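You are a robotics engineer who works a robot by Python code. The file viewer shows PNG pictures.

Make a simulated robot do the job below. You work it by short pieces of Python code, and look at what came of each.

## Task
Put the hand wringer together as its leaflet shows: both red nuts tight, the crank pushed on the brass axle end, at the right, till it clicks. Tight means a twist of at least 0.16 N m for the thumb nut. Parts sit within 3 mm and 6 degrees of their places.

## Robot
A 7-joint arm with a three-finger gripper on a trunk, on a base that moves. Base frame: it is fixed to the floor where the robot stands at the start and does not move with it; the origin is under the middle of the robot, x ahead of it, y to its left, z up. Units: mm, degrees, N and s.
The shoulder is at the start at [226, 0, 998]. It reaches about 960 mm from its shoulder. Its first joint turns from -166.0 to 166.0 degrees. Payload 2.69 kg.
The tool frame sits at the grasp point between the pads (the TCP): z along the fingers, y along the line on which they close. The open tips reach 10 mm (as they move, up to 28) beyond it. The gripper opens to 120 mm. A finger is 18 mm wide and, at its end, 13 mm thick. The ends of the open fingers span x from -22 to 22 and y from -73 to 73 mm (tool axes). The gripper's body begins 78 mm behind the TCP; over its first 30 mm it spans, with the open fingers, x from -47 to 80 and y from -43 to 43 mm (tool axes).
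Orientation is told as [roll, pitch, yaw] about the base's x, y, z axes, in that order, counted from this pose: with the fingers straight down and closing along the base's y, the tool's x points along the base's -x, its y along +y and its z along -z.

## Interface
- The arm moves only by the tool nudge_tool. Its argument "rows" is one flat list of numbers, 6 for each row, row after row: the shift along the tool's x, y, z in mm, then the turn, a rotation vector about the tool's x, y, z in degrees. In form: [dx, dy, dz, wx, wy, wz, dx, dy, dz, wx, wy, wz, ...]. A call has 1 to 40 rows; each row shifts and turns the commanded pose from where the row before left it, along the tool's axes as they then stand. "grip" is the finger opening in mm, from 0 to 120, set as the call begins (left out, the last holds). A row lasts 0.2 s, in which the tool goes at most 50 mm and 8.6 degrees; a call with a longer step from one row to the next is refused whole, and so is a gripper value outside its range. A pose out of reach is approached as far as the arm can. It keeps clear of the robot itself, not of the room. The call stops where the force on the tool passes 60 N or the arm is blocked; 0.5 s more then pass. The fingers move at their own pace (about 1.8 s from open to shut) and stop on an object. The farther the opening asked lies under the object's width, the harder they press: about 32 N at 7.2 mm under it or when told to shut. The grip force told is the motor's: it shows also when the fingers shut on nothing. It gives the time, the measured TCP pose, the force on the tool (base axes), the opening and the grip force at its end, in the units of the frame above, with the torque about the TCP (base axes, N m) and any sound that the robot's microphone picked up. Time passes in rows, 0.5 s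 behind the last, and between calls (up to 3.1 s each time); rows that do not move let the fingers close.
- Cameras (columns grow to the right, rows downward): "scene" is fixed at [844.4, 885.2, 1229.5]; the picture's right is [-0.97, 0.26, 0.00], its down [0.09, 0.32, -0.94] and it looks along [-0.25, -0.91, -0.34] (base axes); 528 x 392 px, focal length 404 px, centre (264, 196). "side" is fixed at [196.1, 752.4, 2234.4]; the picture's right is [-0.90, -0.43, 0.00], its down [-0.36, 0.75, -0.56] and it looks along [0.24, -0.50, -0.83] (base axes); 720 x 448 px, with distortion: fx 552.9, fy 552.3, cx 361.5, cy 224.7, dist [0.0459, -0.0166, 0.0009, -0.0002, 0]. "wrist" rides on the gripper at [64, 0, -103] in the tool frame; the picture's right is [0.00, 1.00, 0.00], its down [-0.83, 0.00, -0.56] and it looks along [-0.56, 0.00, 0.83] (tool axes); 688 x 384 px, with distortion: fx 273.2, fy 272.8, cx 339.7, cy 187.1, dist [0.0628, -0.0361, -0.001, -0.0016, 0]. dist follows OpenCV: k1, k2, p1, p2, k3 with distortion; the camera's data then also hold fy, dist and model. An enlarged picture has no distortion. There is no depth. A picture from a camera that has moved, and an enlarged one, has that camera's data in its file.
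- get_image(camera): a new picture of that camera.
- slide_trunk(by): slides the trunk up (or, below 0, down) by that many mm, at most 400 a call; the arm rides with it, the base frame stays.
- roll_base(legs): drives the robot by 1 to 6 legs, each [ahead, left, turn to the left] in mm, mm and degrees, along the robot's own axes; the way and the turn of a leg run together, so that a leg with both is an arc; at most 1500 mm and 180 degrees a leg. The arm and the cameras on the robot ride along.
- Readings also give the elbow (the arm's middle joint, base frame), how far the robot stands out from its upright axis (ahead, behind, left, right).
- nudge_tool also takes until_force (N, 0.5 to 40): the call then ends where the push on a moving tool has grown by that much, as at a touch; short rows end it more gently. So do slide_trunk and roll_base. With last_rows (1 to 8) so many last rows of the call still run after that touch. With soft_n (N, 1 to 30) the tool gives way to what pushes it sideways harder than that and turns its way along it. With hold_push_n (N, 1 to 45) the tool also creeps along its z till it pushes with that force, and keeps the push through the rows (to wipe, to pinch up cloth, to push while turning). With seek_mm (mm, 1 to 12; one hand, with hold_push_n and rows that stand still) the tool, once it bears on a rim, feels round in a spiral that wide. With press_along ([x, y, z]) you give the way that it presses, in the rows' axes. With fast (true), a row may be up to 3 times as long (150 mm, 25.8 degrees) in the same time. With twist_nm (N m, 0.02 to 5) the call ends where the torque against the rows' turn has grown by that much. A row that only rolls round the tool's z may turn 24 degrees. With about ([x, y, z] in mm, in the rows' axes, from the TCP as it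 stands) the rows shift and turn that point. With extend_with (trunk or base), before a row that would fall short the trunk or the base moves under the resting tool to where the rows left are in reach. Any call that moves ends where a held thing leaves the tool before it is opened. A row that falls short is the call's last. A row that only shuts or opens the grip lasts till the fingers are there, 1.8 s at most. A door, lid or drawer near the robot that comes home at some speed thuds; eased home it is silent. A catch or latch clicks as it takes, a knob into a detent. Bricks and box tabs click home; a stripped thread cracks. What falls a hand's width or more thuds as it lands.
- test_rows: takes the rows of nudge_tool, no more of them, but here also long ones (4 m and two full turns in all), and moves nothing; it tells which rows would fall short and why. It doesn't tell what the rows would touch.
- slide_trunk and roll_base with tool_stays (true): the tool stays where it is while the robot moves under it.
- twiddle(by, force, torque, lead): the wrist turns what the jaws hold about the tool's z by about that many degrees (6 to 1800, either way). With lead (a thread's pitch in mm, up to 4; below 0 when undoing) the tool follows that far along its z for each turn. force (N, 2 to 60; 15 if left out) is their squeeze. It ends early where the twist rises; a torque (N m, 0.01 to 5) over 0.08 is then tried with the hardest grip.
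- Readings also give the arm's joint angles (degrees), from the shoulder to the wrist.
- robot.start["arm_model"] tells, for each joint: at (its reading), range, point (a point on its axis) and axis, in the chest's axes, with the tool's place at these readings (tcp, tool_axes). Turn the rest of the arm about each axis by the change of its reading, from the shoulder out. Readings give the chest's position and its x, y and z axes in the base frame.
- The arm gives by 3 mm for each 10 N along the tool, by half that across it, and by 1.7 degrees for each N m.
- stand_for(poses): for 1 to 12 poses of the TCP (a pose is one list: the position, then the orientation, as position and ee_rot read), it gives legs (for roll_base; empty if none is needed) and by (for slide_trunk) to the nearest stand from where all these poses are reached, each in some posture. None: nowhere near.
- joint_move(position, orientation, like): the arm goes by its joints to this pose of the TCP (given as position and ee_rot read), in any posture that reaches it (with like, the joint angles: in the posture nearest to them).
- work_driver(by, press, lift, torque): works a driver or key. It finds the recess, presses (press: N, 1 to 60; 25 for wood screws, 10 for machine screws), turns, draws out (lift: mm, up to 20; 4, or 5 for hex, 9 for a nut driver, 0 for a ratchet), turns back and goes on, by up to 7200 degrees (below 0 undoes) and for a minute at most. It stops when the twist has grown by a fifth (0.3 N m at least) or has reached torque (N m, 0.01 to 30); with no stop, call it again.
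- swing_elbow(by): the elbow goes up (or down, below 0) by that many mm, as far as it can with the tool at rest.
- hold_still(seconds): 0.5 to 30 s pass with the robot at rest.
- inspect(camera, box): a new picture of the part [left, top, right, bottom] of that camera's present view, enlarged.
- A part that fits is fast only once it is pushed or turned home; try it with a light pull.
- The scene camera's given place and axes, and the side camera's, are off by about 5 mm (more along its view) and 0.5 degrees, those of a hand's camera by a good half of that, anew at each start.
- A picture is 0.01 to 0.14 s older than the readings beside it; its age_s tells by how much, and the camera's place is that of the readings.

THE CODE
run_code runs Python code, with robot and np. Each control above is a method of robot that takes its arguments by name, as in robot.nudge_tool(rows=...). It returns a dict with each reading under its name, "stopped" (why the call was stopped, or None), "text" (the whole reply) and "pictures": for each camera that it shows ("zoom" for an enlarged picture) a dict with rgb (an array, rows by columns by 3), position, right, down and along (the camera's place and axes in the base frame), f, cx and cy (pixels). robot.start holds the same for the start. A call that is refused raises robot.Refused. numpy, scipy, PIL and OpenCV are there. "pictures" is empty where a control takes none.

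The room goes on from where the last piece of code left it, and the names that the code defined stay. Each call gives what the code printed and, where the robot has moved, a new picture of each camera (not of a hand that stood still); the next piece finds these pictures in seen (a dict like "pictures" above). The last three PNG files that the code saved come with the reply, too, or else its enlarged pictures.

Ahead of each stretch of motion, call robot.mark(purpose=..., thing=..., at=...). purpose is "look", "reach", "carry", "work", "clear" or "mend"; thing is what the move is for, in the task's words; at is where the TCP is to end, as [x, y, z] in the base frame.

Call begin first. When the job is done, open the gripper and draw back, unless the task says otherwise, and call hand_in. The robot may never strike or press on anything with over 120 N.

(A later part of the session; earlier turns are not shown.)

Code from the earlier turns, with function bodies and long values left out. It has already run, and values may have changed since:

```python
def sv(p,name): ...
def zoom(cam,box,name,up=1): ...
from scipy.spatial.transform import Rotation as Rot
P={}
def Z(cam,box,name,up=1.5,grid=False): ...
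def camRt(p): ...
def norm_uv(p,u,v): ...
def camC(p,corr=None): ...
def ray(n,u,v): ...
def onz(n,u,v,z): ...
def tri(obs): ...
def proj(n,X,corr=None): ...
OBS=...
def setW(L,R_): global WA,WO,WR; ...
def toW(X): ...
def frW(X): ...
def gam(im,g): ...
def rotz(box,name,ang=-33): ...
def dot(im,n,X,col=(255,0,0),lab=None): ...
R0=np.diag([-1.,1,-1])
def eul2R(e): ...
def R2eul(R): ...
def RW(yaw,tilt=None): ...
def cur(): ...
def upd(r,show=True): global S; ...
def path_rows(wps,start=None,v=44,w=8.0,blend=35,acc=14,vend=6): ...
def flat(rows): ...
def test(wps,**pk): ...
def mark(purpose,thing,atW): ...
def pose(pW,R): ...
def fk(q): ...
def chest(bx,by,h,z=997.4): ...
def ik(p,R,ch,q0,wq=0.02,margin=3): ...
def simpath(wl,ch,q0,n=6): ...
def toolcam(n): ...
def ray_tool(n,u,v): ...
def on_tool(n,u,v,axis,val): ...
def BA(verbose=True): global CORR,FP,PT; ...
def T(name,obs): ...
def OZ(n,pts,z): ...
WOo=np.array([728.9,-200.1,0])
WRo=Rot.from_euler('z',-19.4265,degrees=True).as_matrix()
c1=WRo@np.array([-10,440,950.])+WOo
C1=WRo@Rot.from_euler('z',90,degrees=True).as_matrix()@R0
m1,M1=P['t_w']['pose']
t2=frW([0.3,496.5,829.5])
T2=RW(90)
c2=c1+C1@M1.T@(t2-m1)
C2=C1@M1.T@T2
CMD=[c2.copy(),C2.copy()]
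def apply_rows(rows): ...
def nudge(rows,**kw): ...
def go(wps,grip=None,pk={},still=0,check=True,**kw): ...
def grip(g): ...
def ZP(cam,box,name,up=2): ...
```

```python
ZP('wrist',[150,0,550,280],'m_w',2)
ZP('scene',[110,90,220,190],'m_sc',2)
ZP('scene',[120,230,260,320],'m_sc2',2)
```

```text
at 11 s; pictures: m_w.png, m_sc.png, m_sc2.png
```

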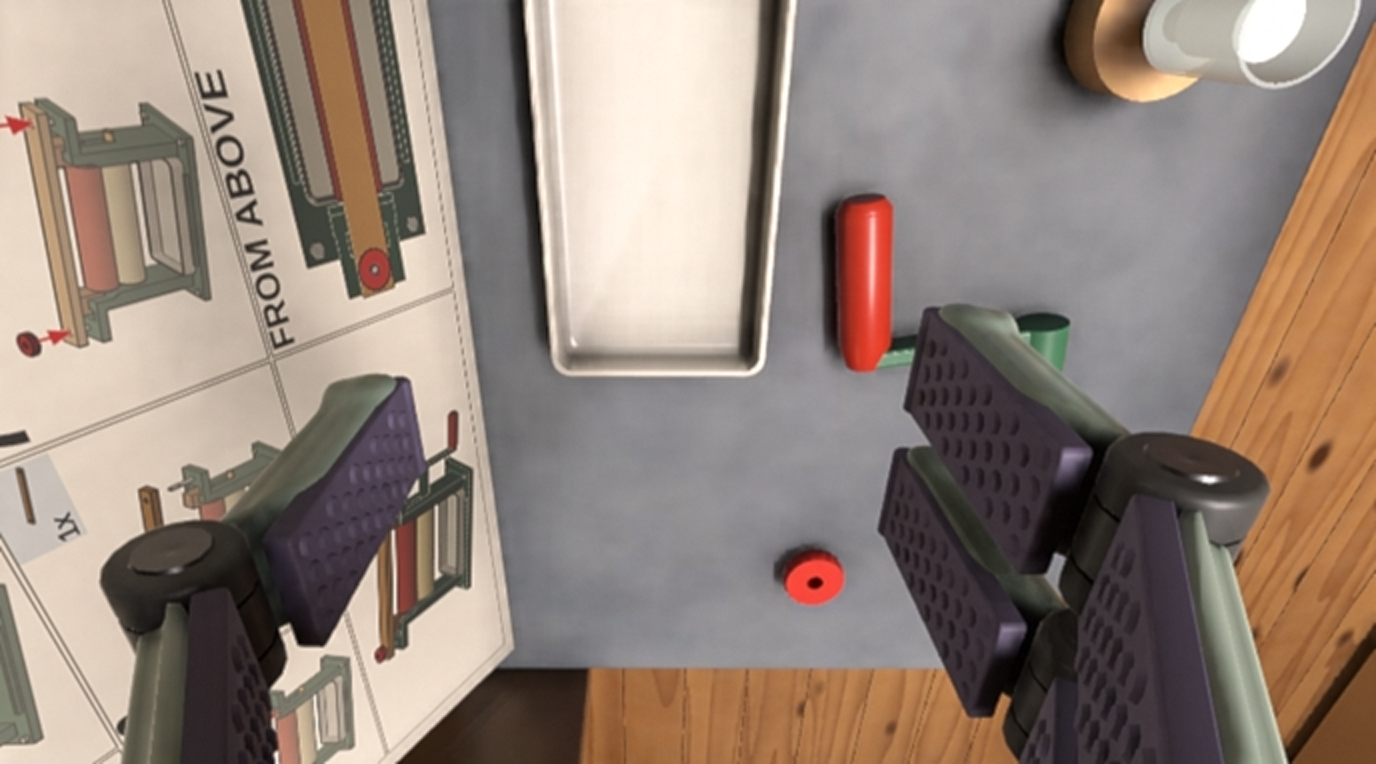

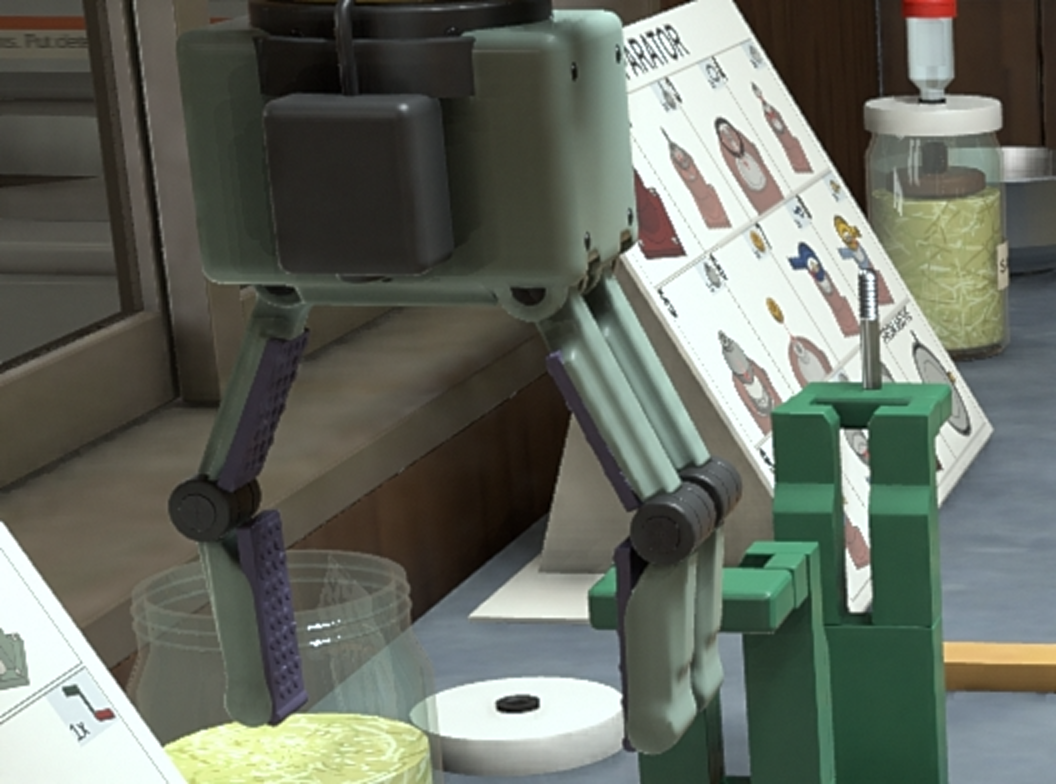

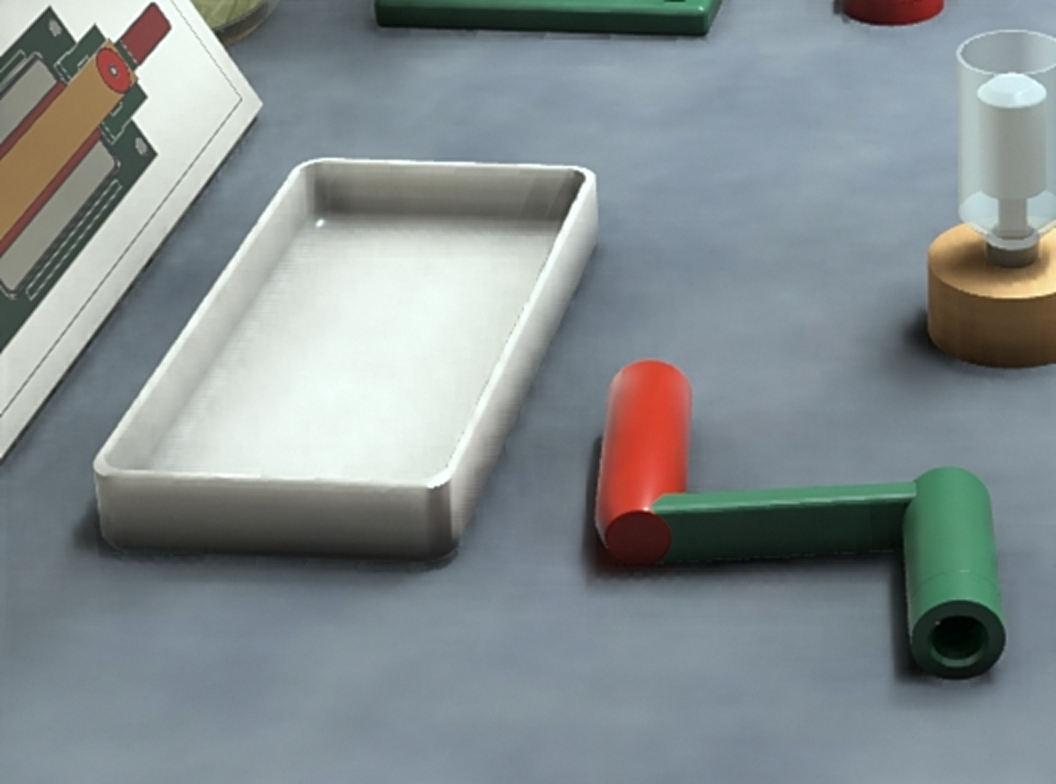

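```python
print('free, gap 84.5')
for uv,x in [((927,310),21.9),((906,405),4.3),((897,452),-4.3),((879,529),-21.9),((409,381),8.8),((426,477),-8.8),((1062,452),21.9),((1018,566),4.3),((1002,628),-4.3),((970,712),-21.9),((290,540),8.8),((323,642),-8.8)]:
    print(uv,on_tool('m_w',*uv,0,x))
print('gripping, gap 90')
for uv,x in [((1065,425),21.9),((1024,535),4.3),((1002,594),-4.3),((970,673),-21.9),((292,510),8.8),((324,607),-8.8)]:
    print(uv,on_tool('t_w2',*uv,0,x))
print('rim in tool', [on_tool('t_w2',u,v,1,y) for u,v,y in [(305,0,-45.5),(450,640,-45.5),(1027,0,45.5),(869,640,45.5)]])
T('c3',[('m_w',760,371),('m_sc2',440,484)])
T('c4',[('m_w',559,371),('m_sc2',98,468)])
OZ('m_sc2',[(308,160),(590,170),(440,486),(97,468)],823.5)
OZ('m_w',[(524,0),(552,355),(798,0),(767,355),(580,376),(740,376)],823.5)
print(tri([('m_w',815,582)]+OBS['nut2']), tri([('m_sc2',957,637),OBS['sock'][1]]))
```

```text
free, gap 84.5
(927, 310) [21.9 41.2 16.6]
(906, 405) [ 4.3 41.9 18.9]
(897, 452) [-4.3 41.6 17.6]
(879, 529) [-21.9  41.8  18.7]
(409, 381) [  8.8 -42.4  16.8]
(426, 477) [ -8.8 -41.9  15. ]
(1062, 452) [ 21.9  42.4 -28.4]
(1018, 566) [  4.3  43.5 -25.9]
(1002, 628) [ -4.3  43.1 -27.8]
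(970, 712) [-21.9  43.8 -26.2]
(290, 540) [  8.8 -44.3 -27.8]
(323, 642) [ -8.8 -45.  -26.5]
gripping, gap 90
(1065, 425) [ 21.9  44.3 -30.3]
(1024, 535) [  4.3  45.8 -28.2]
(1002, 594) [ -4.3  44.5 -30.1]
(970, 673) [-21.9  45.3 -28.5]
(292, 510) [  8.8 -46.8 -29.8]
(324, 607) [ -8.8 -47.8 -28.7]
rim in tool [array([ 60.9, -45.5,   4.7]), array([-52.1, -45.5,   5.6]), array([61.9, 45.5, 10.2]), array([-55.8,  45.5,   9.7])]
c3 W [-52.5 437.6 823.9] [0.0, 0.0]
c4 W [ 33.  437.7 824.6] [0.5, 0.5]
[[34.1, 267.7], [-50.9, 268.0], [-52.5, 437.8], [33.5, 436.1]]
[[36.9, 306.3], [36.2, 431.2], [-54.1, 305.4], [-54.9, 430.4], [24.8, 440.7], [-44.1, 440.1]]
(array([829.4, 361.2, 815.2]), [0.5, 0.2, 0.2, 0.4, 0.4]) (array([716.4, 308.7, 812.6]), [0.2, 0.2])
at 11 s; pictures: none, as the robot has not moved
```

```python
mark('mend','tray',[-8.8,364,821.5])
r=go([([-8.8,364,880],RW(90.3)),([-8.8,364,821.5],RW(90.3))],grip=106,pk=dict(v=32,acc=10,vend=3))
```

```text
t 13.4 W [-10.7 364.7 820.5] rotW [ 0.2 -0.1 90.3] F_W [-0.1  0.3  0.4] M_W [0.01, 0.01, 0.0] gap 106.6 0.0 stopped: None
   q [-67.9, 97.3, 87.7, 98.5, 82.4, 91.3, 78.1] elbowW [-369.7  404.3 1042.2]
   > joints allow a turn about the tool's z of: [90.0, -260.0]
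   err(meas-aim) W [-1.9  0.7 -1. ] [0.1 0.2 0. ]
at 13 s; pictures: scene, wrist, side
```

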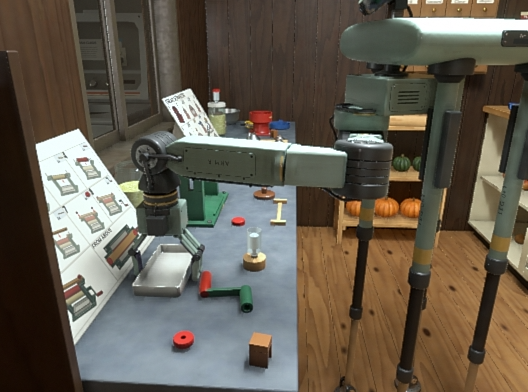

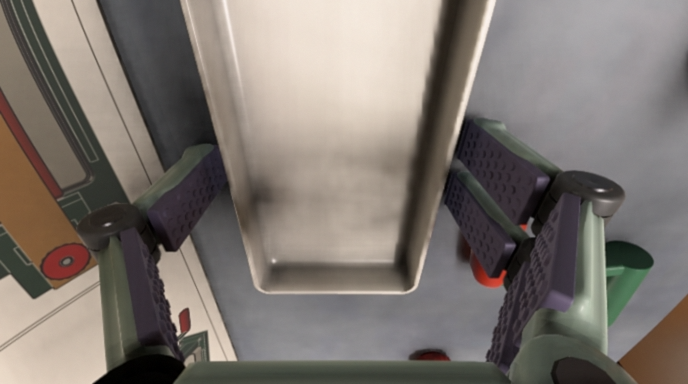

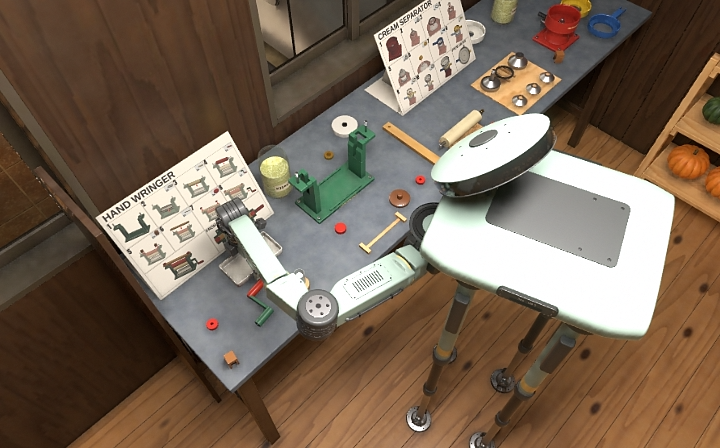

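```python
r=grip(80)
ZP('wrist',[160,0,540,320],'t_w3',2)
mark('carry','tray',[0.5,11,834])
r=go([([-9,364,846],None)],pk=dict(v=12,acc=5,vend=4),still=2)
ZP('wrist',[160,0,540,320],'t_w4',2)
ZP('scene',[110,205,230,305],'t_sc4',2)
```

```text
t 14.4 W [-10.5 364.8 820.7] rotW [ 0.1 -0.1 90.3] F_W [0.9 0.2 1.6] M_W [-0.02, -0.04, 0.01] gap 90.0 30.4 stopped: None
   q [-67.9, 97.3, 87.7, 98.5, 82.4, 91.3, 78.1] elbowW [-369.7  404.3 1042.2]
   > mean force: [0.01, 0.07, 0.19]
   > joints allow a turn about the tool's z of: [90.0, -260.0]
   err(meas-aim) W [-1.7  0.8 -0.8] [0.1 0.1 0. ]
t 15.7 W [ -9.5 365.8 845.5] rotW [ 0.2 -0.1 90.3] F_W [-0.9  0.1 -1. ] M_W [0.05, -0.02, 0.02] gap 90.0 30.7 stopped: None
   q [-67.6, 99.1, 85.8, 97.5, 80.5, 93.1, 78.5] elbowW [-365.5  402.  1056. ]
   > mean force: [0.12, 0.22, -1.62]
   > joints allow a turn about the tool's z of: [90.0, -260.0]
   err(meas-aim) W [-0.5  1.8 -0.5] [0.1 0.2 0. ]
at 16 s; pictures: scene, wrist, side, t_w3.png, t_w4.png, t_sc4.png
```

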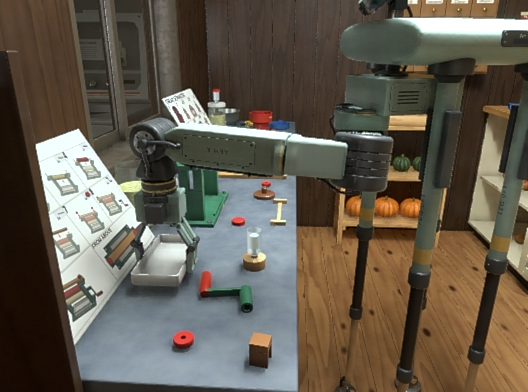

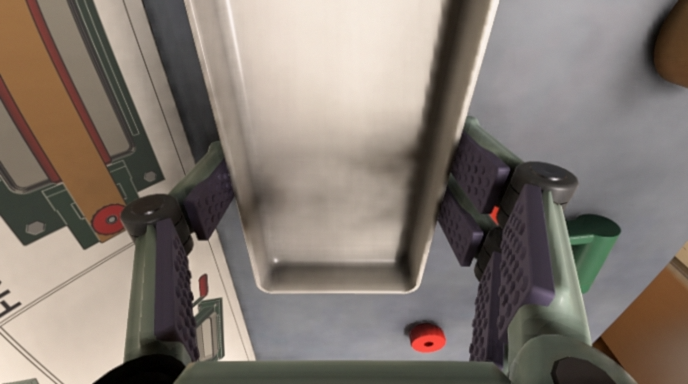

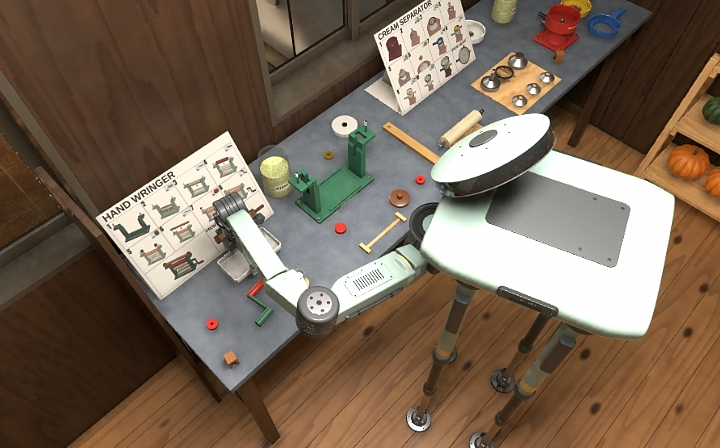

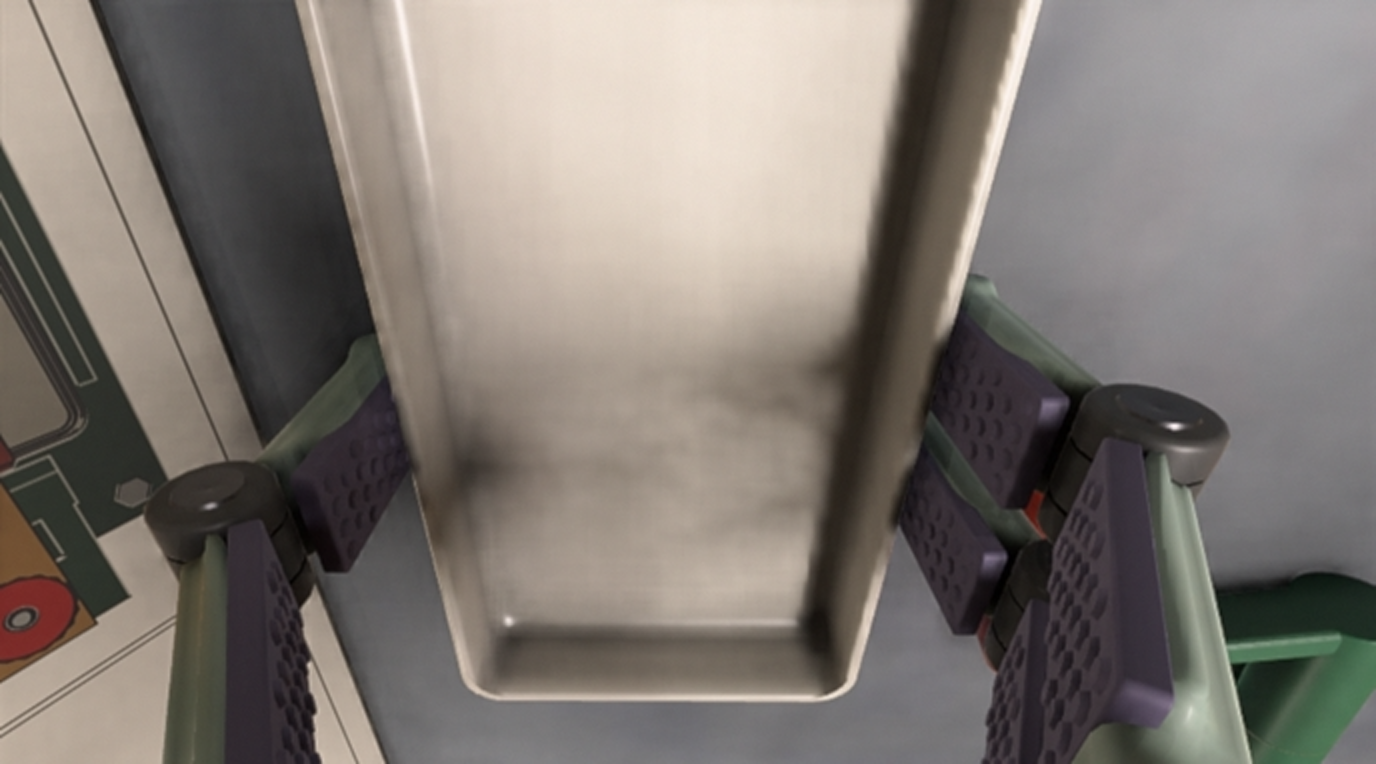

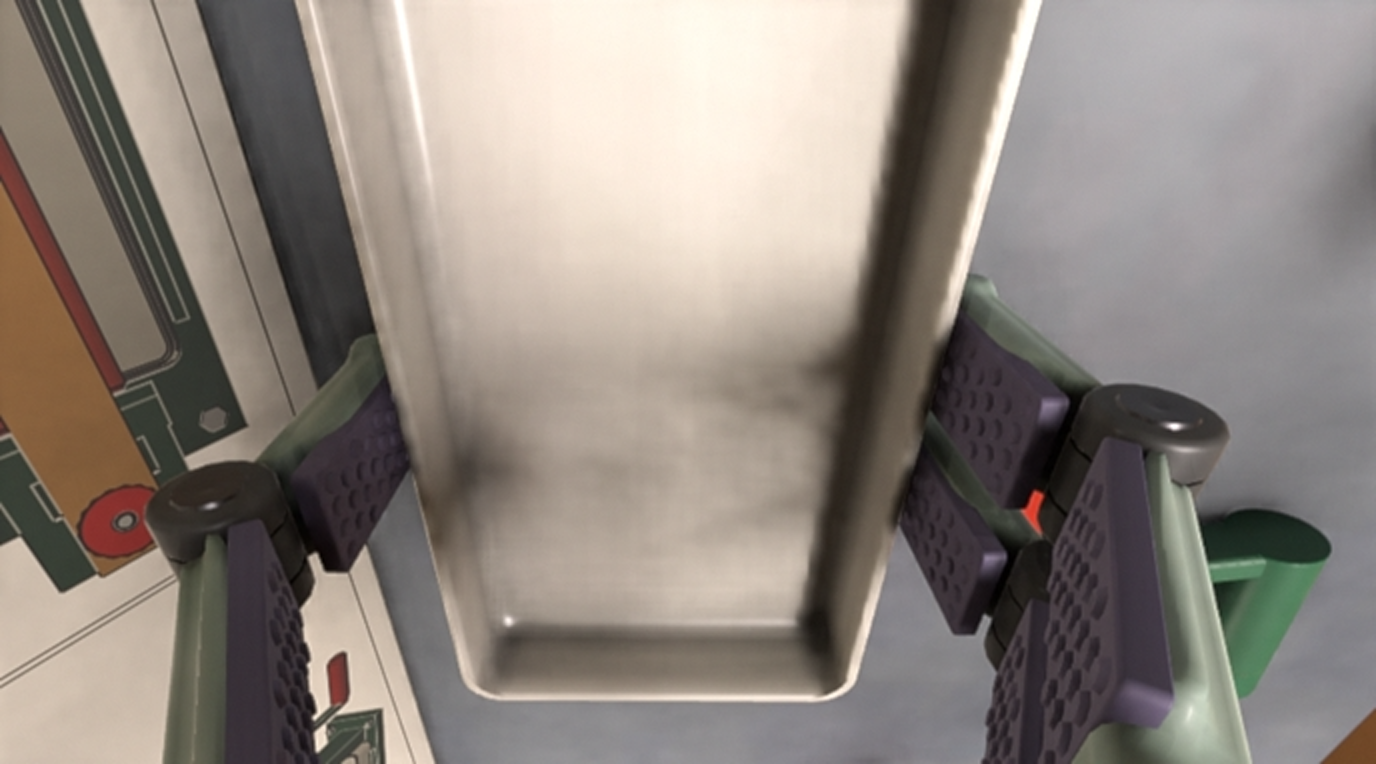

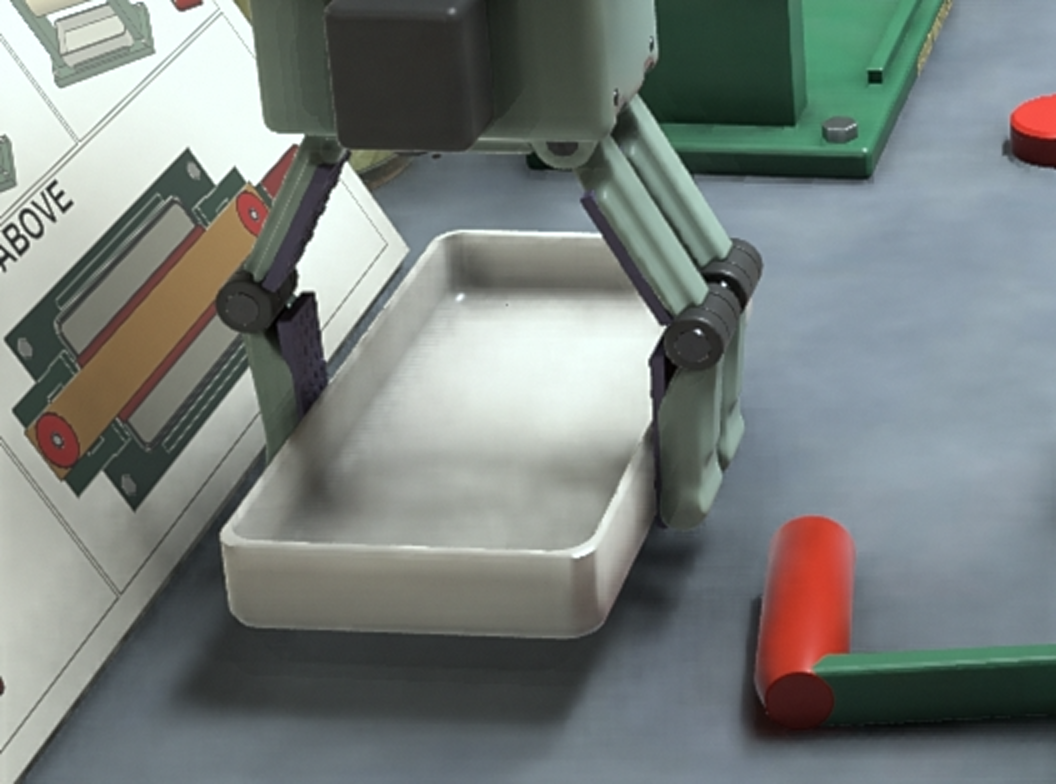

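```python
print([on_tool('t_w4',u,v,2,-3) for u,v in [(510,700),(810,701),(297,0),(460,665),(1041,0),(860,665)]])
mark('carry','tray',[0.5,11,833])
r=go([([-9,355,930],RW(90.2)),([-5,250,1058],RW(90)),([0.5,11,1058],None),([0.5,11,1008],None)],pk=dict(v=32,blend=45,acc=7,vend=3))
ZP('wrist',[160,0,540,320],'t_w5',2)
ZP('scene',[150,110,250,230],'t_sc5',2)
ZP('side',[280,130,390,230],'t_sd5',2)
```

```text
[array([-75.5, -36.3,  -3. ]), array([-75.4,  34.2,  -3. ]), array([ 60.7, -46. ,  -3. ]), array([-62.9, -46. ,  -3. ]), array([61.8, 43.4, -3. ]), array([-62.1,  43.7,  -3. ])]
t 20.4 W [  -1.    11.8 1007.9] rotW [ 0.2 -0.1 90.3] F_W [ 0.3 -0.3 -1.8] M_W [-0.04, 0.02, 0.01] gap 90.0 30.4 stopped: None
   q [-35.4, 113.9, 69.3, 106.0, 60.7, 101.7, 30.9] elbowW [-211.8  292.5 1157.9]
   > joints allow a turn about the tool's z of: [140.0, -200.0]
   err(meas-aim) W [-1.5  0.8 -0.1] [0.1 0.2 0.3]
at 20 s; pictures: scene, wrist, side, t_w5.png, t_sc5.png, t_sd5.png
```

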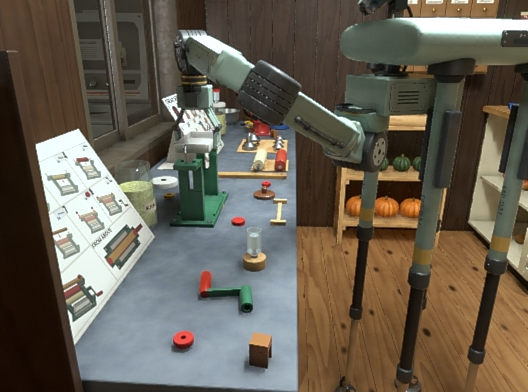

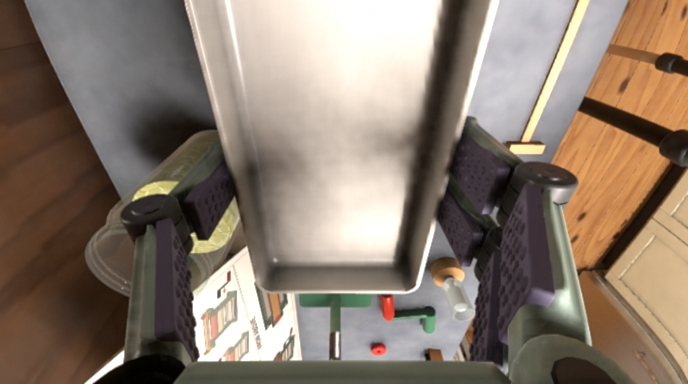

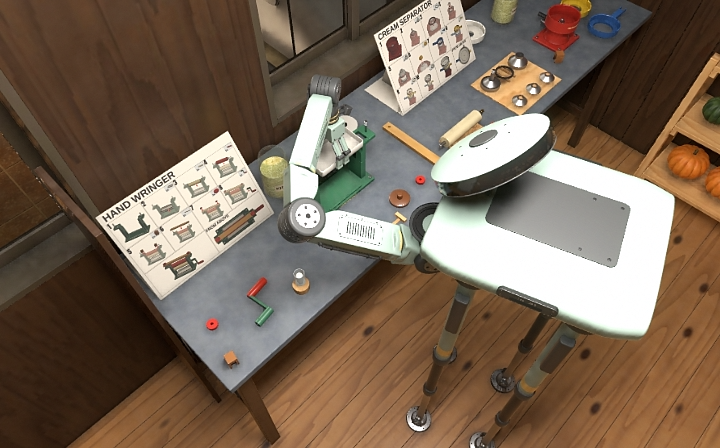

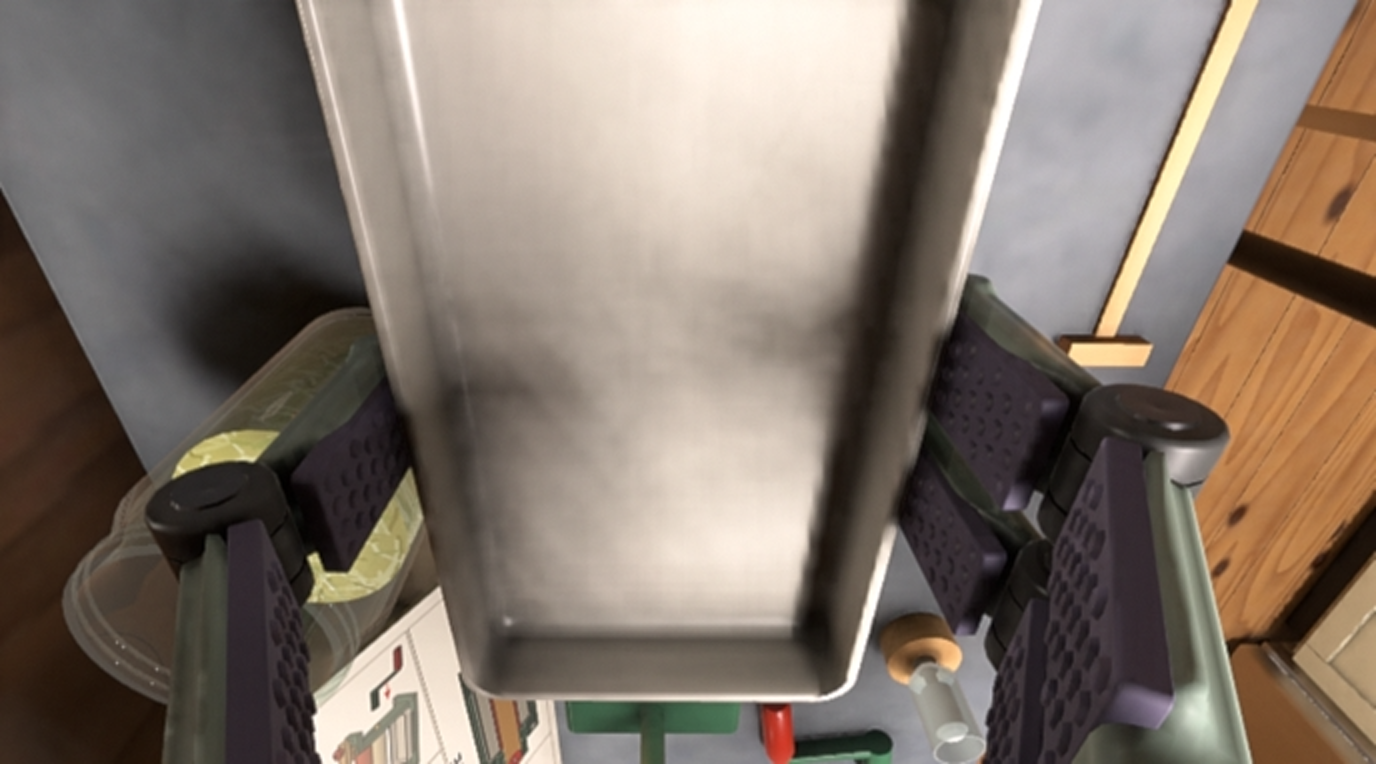

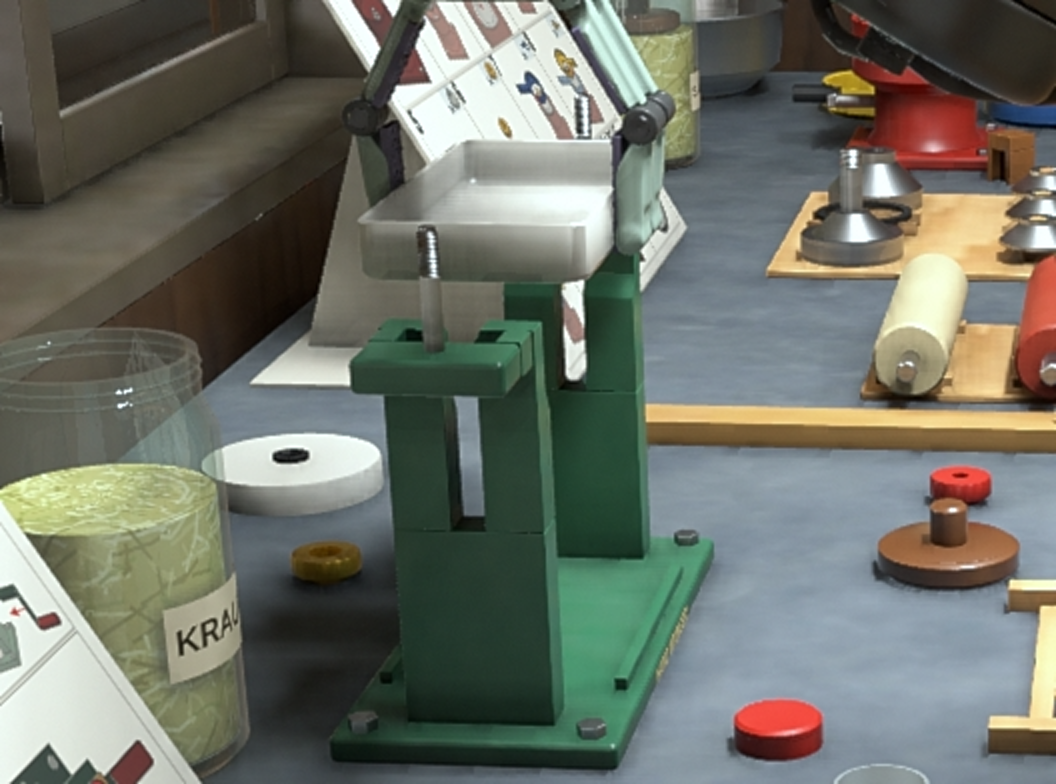

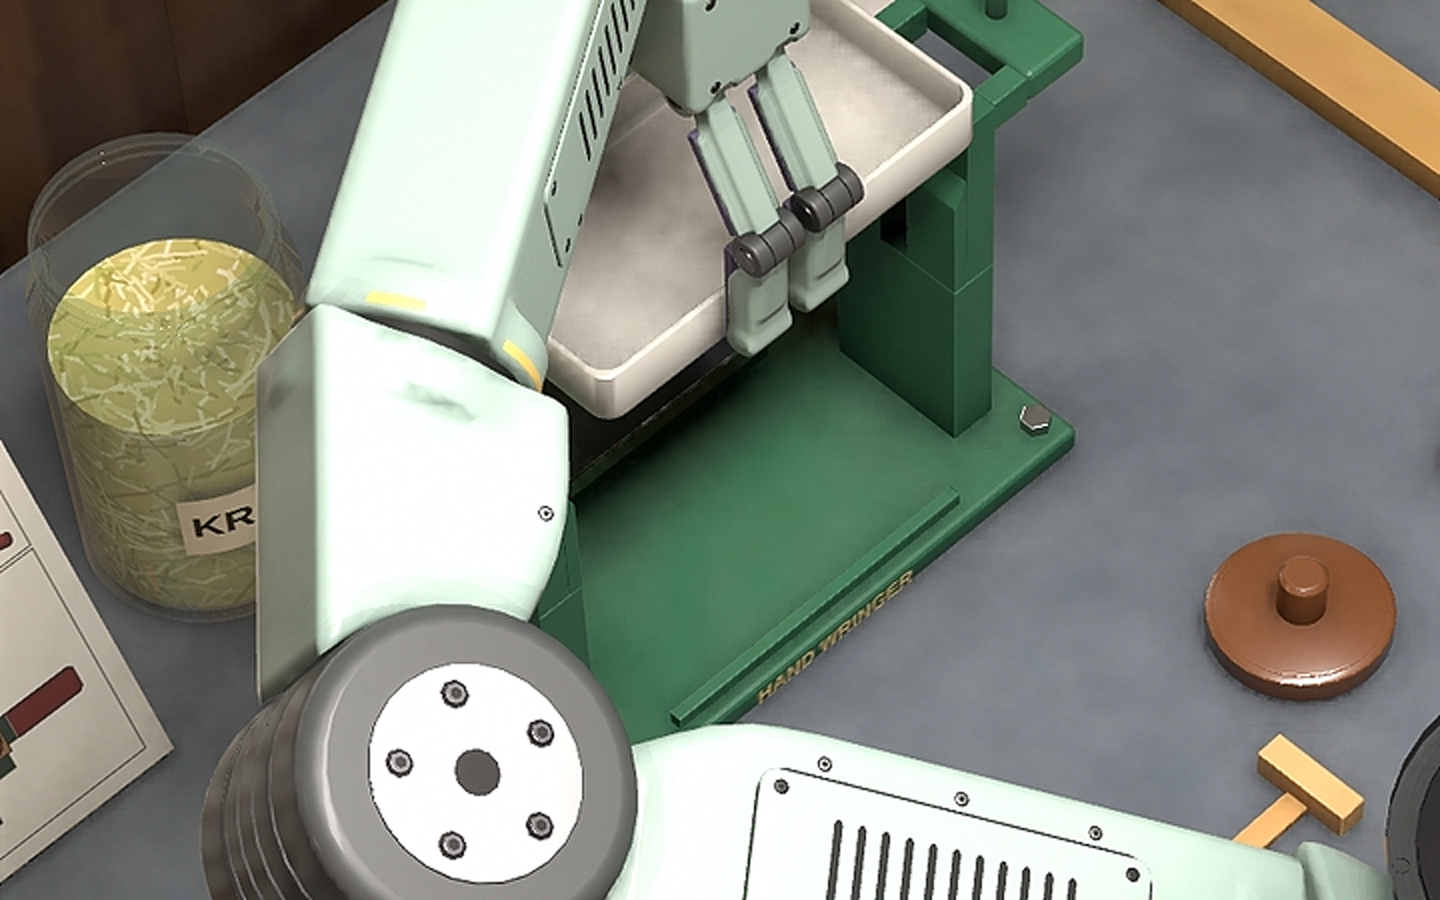

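```python
T('FL',[('t_sd5',606,372),('t_sc5',579,226)])
T('BL',[('t_w5',476,692),('t_sc5',363,218)])
T('FL2',[('t_w5',846,692),('t_sd5',606,372),('t_sc5',579,226)])
OZ('t_sd5',[(606,372),(967,95)],1011)
OZ('t_w5',[(510,700),(810,701),(297,0),(460,665),(1041,0),(860,665)],1011)
print('stud in wrist',proj('t_w5',PT['sLbase']),proj('t_w5',frW([0,140.6,985])), OZ('t_w5',[(570,732),(737,733)],976))
```

```text
FL W [ -42.2   80.6 1010.8] [0.8, 0.8]
BL W [  41.    82.2 1012.5] [0.2, 0.2]
FL2 W [ -43.1   81.8 1011.9] [0.9, 1.1, 1.2]
[[-41.4, 80.6], [-40.9, -83.8]]
[[34.3, 87.4], [-36.6, 87.4], [44.6, -49.1], [44.1, 74.7], [-45.0, -50.7], [-46.0, 74.1]]
[[28.1, 154.9], [-28.2, 155.2]]
stud in wrist [653.9 708.7] [653.9 731.8] [[ 28.1 154.9 976. ]
 [-28.2 155.2 976. ]]
at 20 s; pictures: none, as the robot has not moved
```

```python
r=go([([1.5,11,846],RW(89.9))],pk=dict(v=16,acc=6,vend=3))
ZP('wrist',[160,0,540,320],'t_w6',2)
ZP('scene',[160,170,240,235],'t_sc6',2)
ZP('side',[295,160,385,230],'t_sd6',2)
```

```text
t 23.3 W [  2.5  12.5 844.1] rotW [ 0.2 -0.1 89.8] F_W [-0.1  0.7 -1.2] M_W [0.01, 0.01, 0.01] gap 90.0 29.8 stopped: None
   q [-35.9, 103.1, 84.9, 117.3, 76.0, 88.6, 27.6] elbowW [-194.1  314.1 1082.4]
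   > joints allow a turn about the tool's z of: [140.0, -200.0]
   err(meas-aim) W [ 1.   1.5 -1.9] [ 0.1  0.2 -0.1]
at 23 s; pictures: scene, wrist, side, t_w6.png, t_sc6.png, t_sd6.png
```

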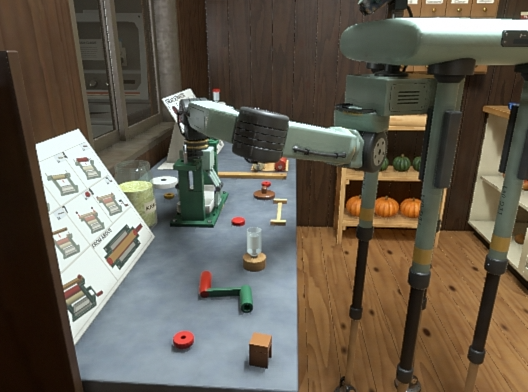

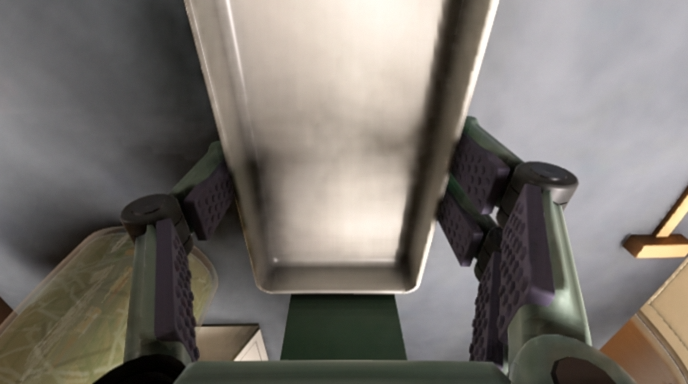

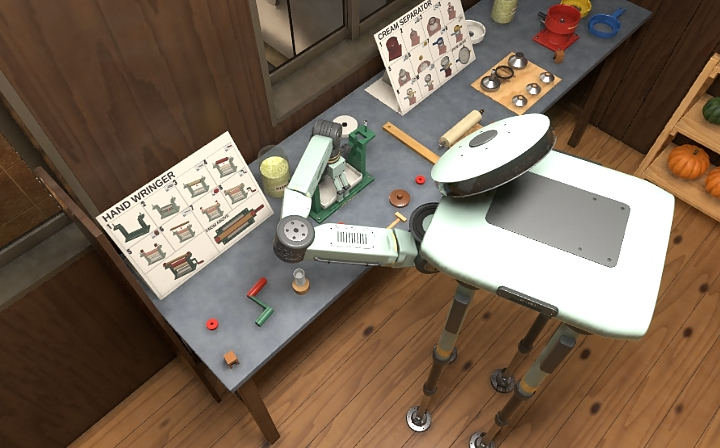

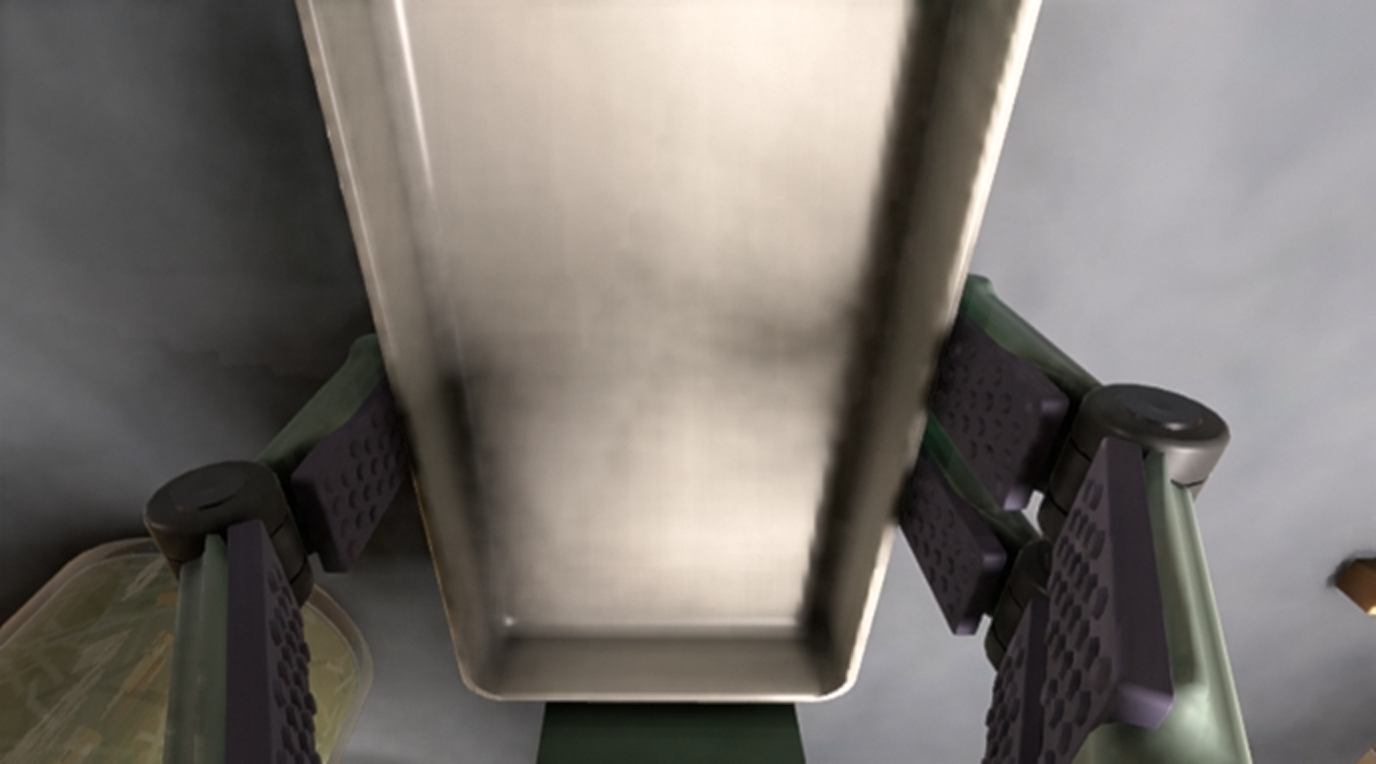

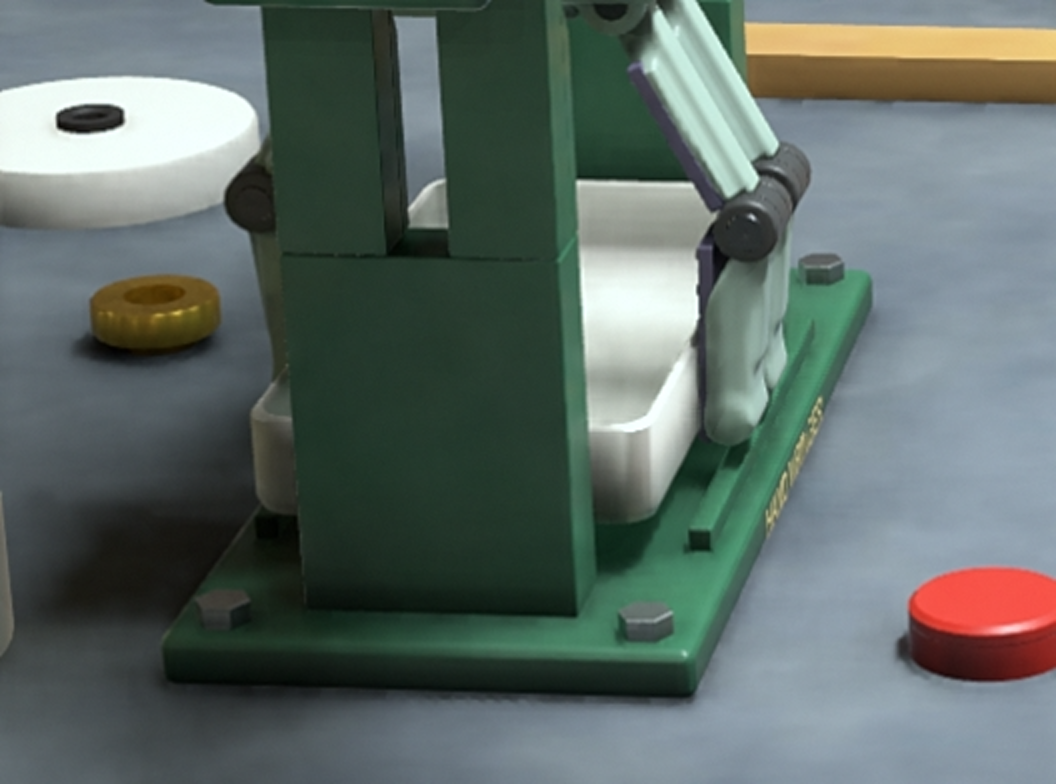

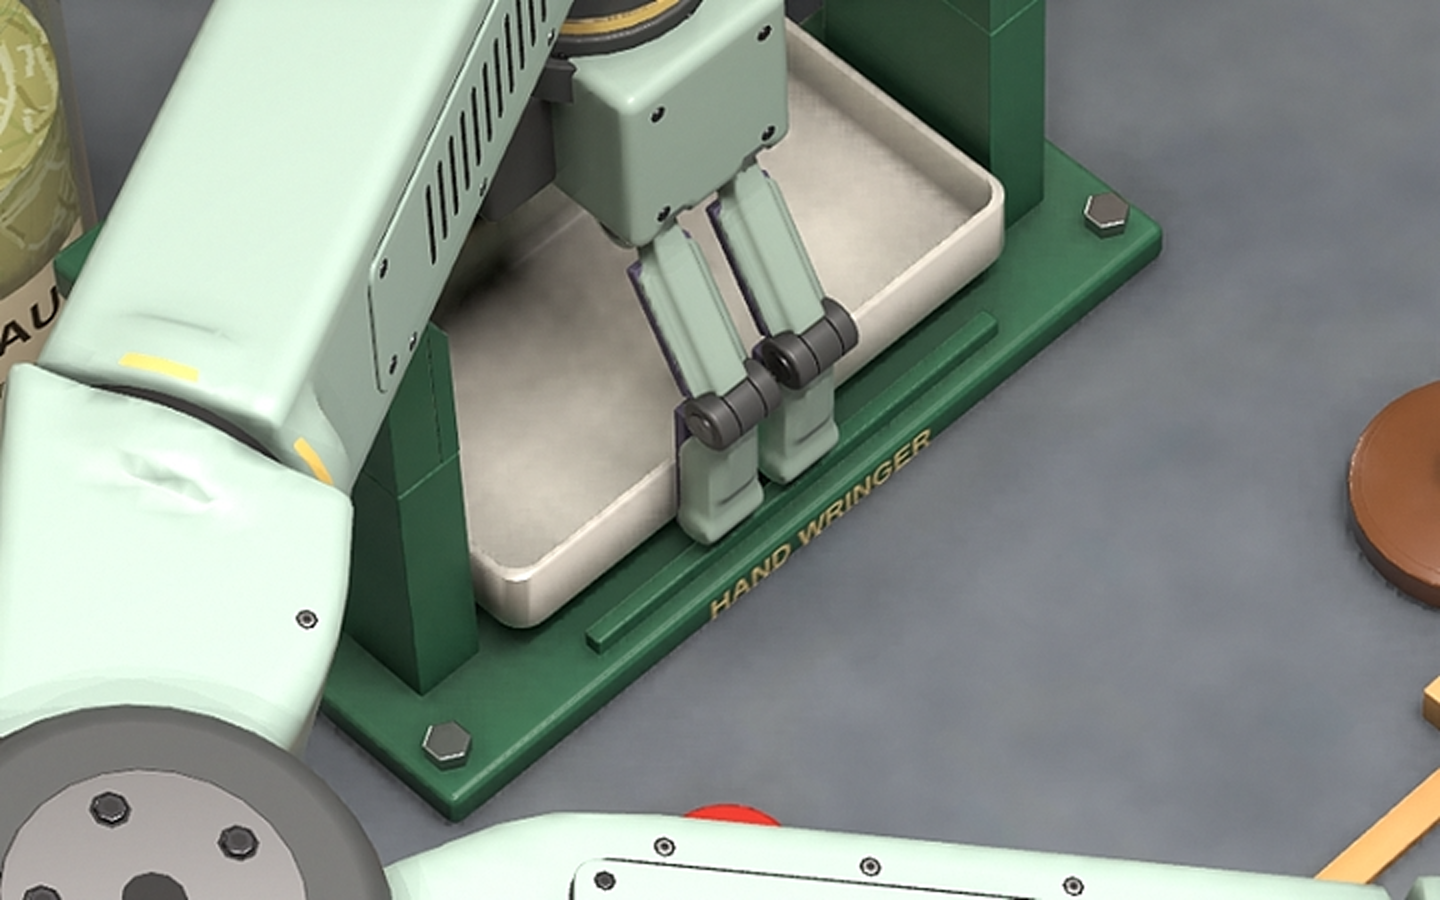

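```python
r=go([([-1.0,10,841],None),([-1.0,10,829],None)],pk=dict(v=3,acc=3,vend=2,blend=2),until_force=4)
ZP('scene',[160,170,240,235],'t_sc6',2)
ZP('side',[295,160,385,230],'t_sd6',2)
```

```text
t 24.6 W [ -0.2  11.2 839.3] rotW [ 0.2 -0.1 89.8] F_W [-1. -0. -1.] M_W [-0.0, -0.02, -0.04] gap 90.0 29.9 stopped: stopped in row 4: the force on the tool changed by as much as was asked; the commanded pose now lies on the row's line, as far along as the tool got
   q [-35.9, 102.8, 85.4, 118.0, 76.5, 88.2, 27.0] elbowW [-194.9  315.9 1080.2]
   > joints allow a turn about the tool's z of: [140.0, -200.0]
   > stopped in row 4: the force on the tool changed by as much as was asked; the commanded pose now lies on the row's line, as far along as the tool got
   err(meas-aim) W [0. 0. 0.] [0. 0. 0.]
at 25 s; pictures: scene, wrist, side, t_sc6.png, t_sd6.png
```

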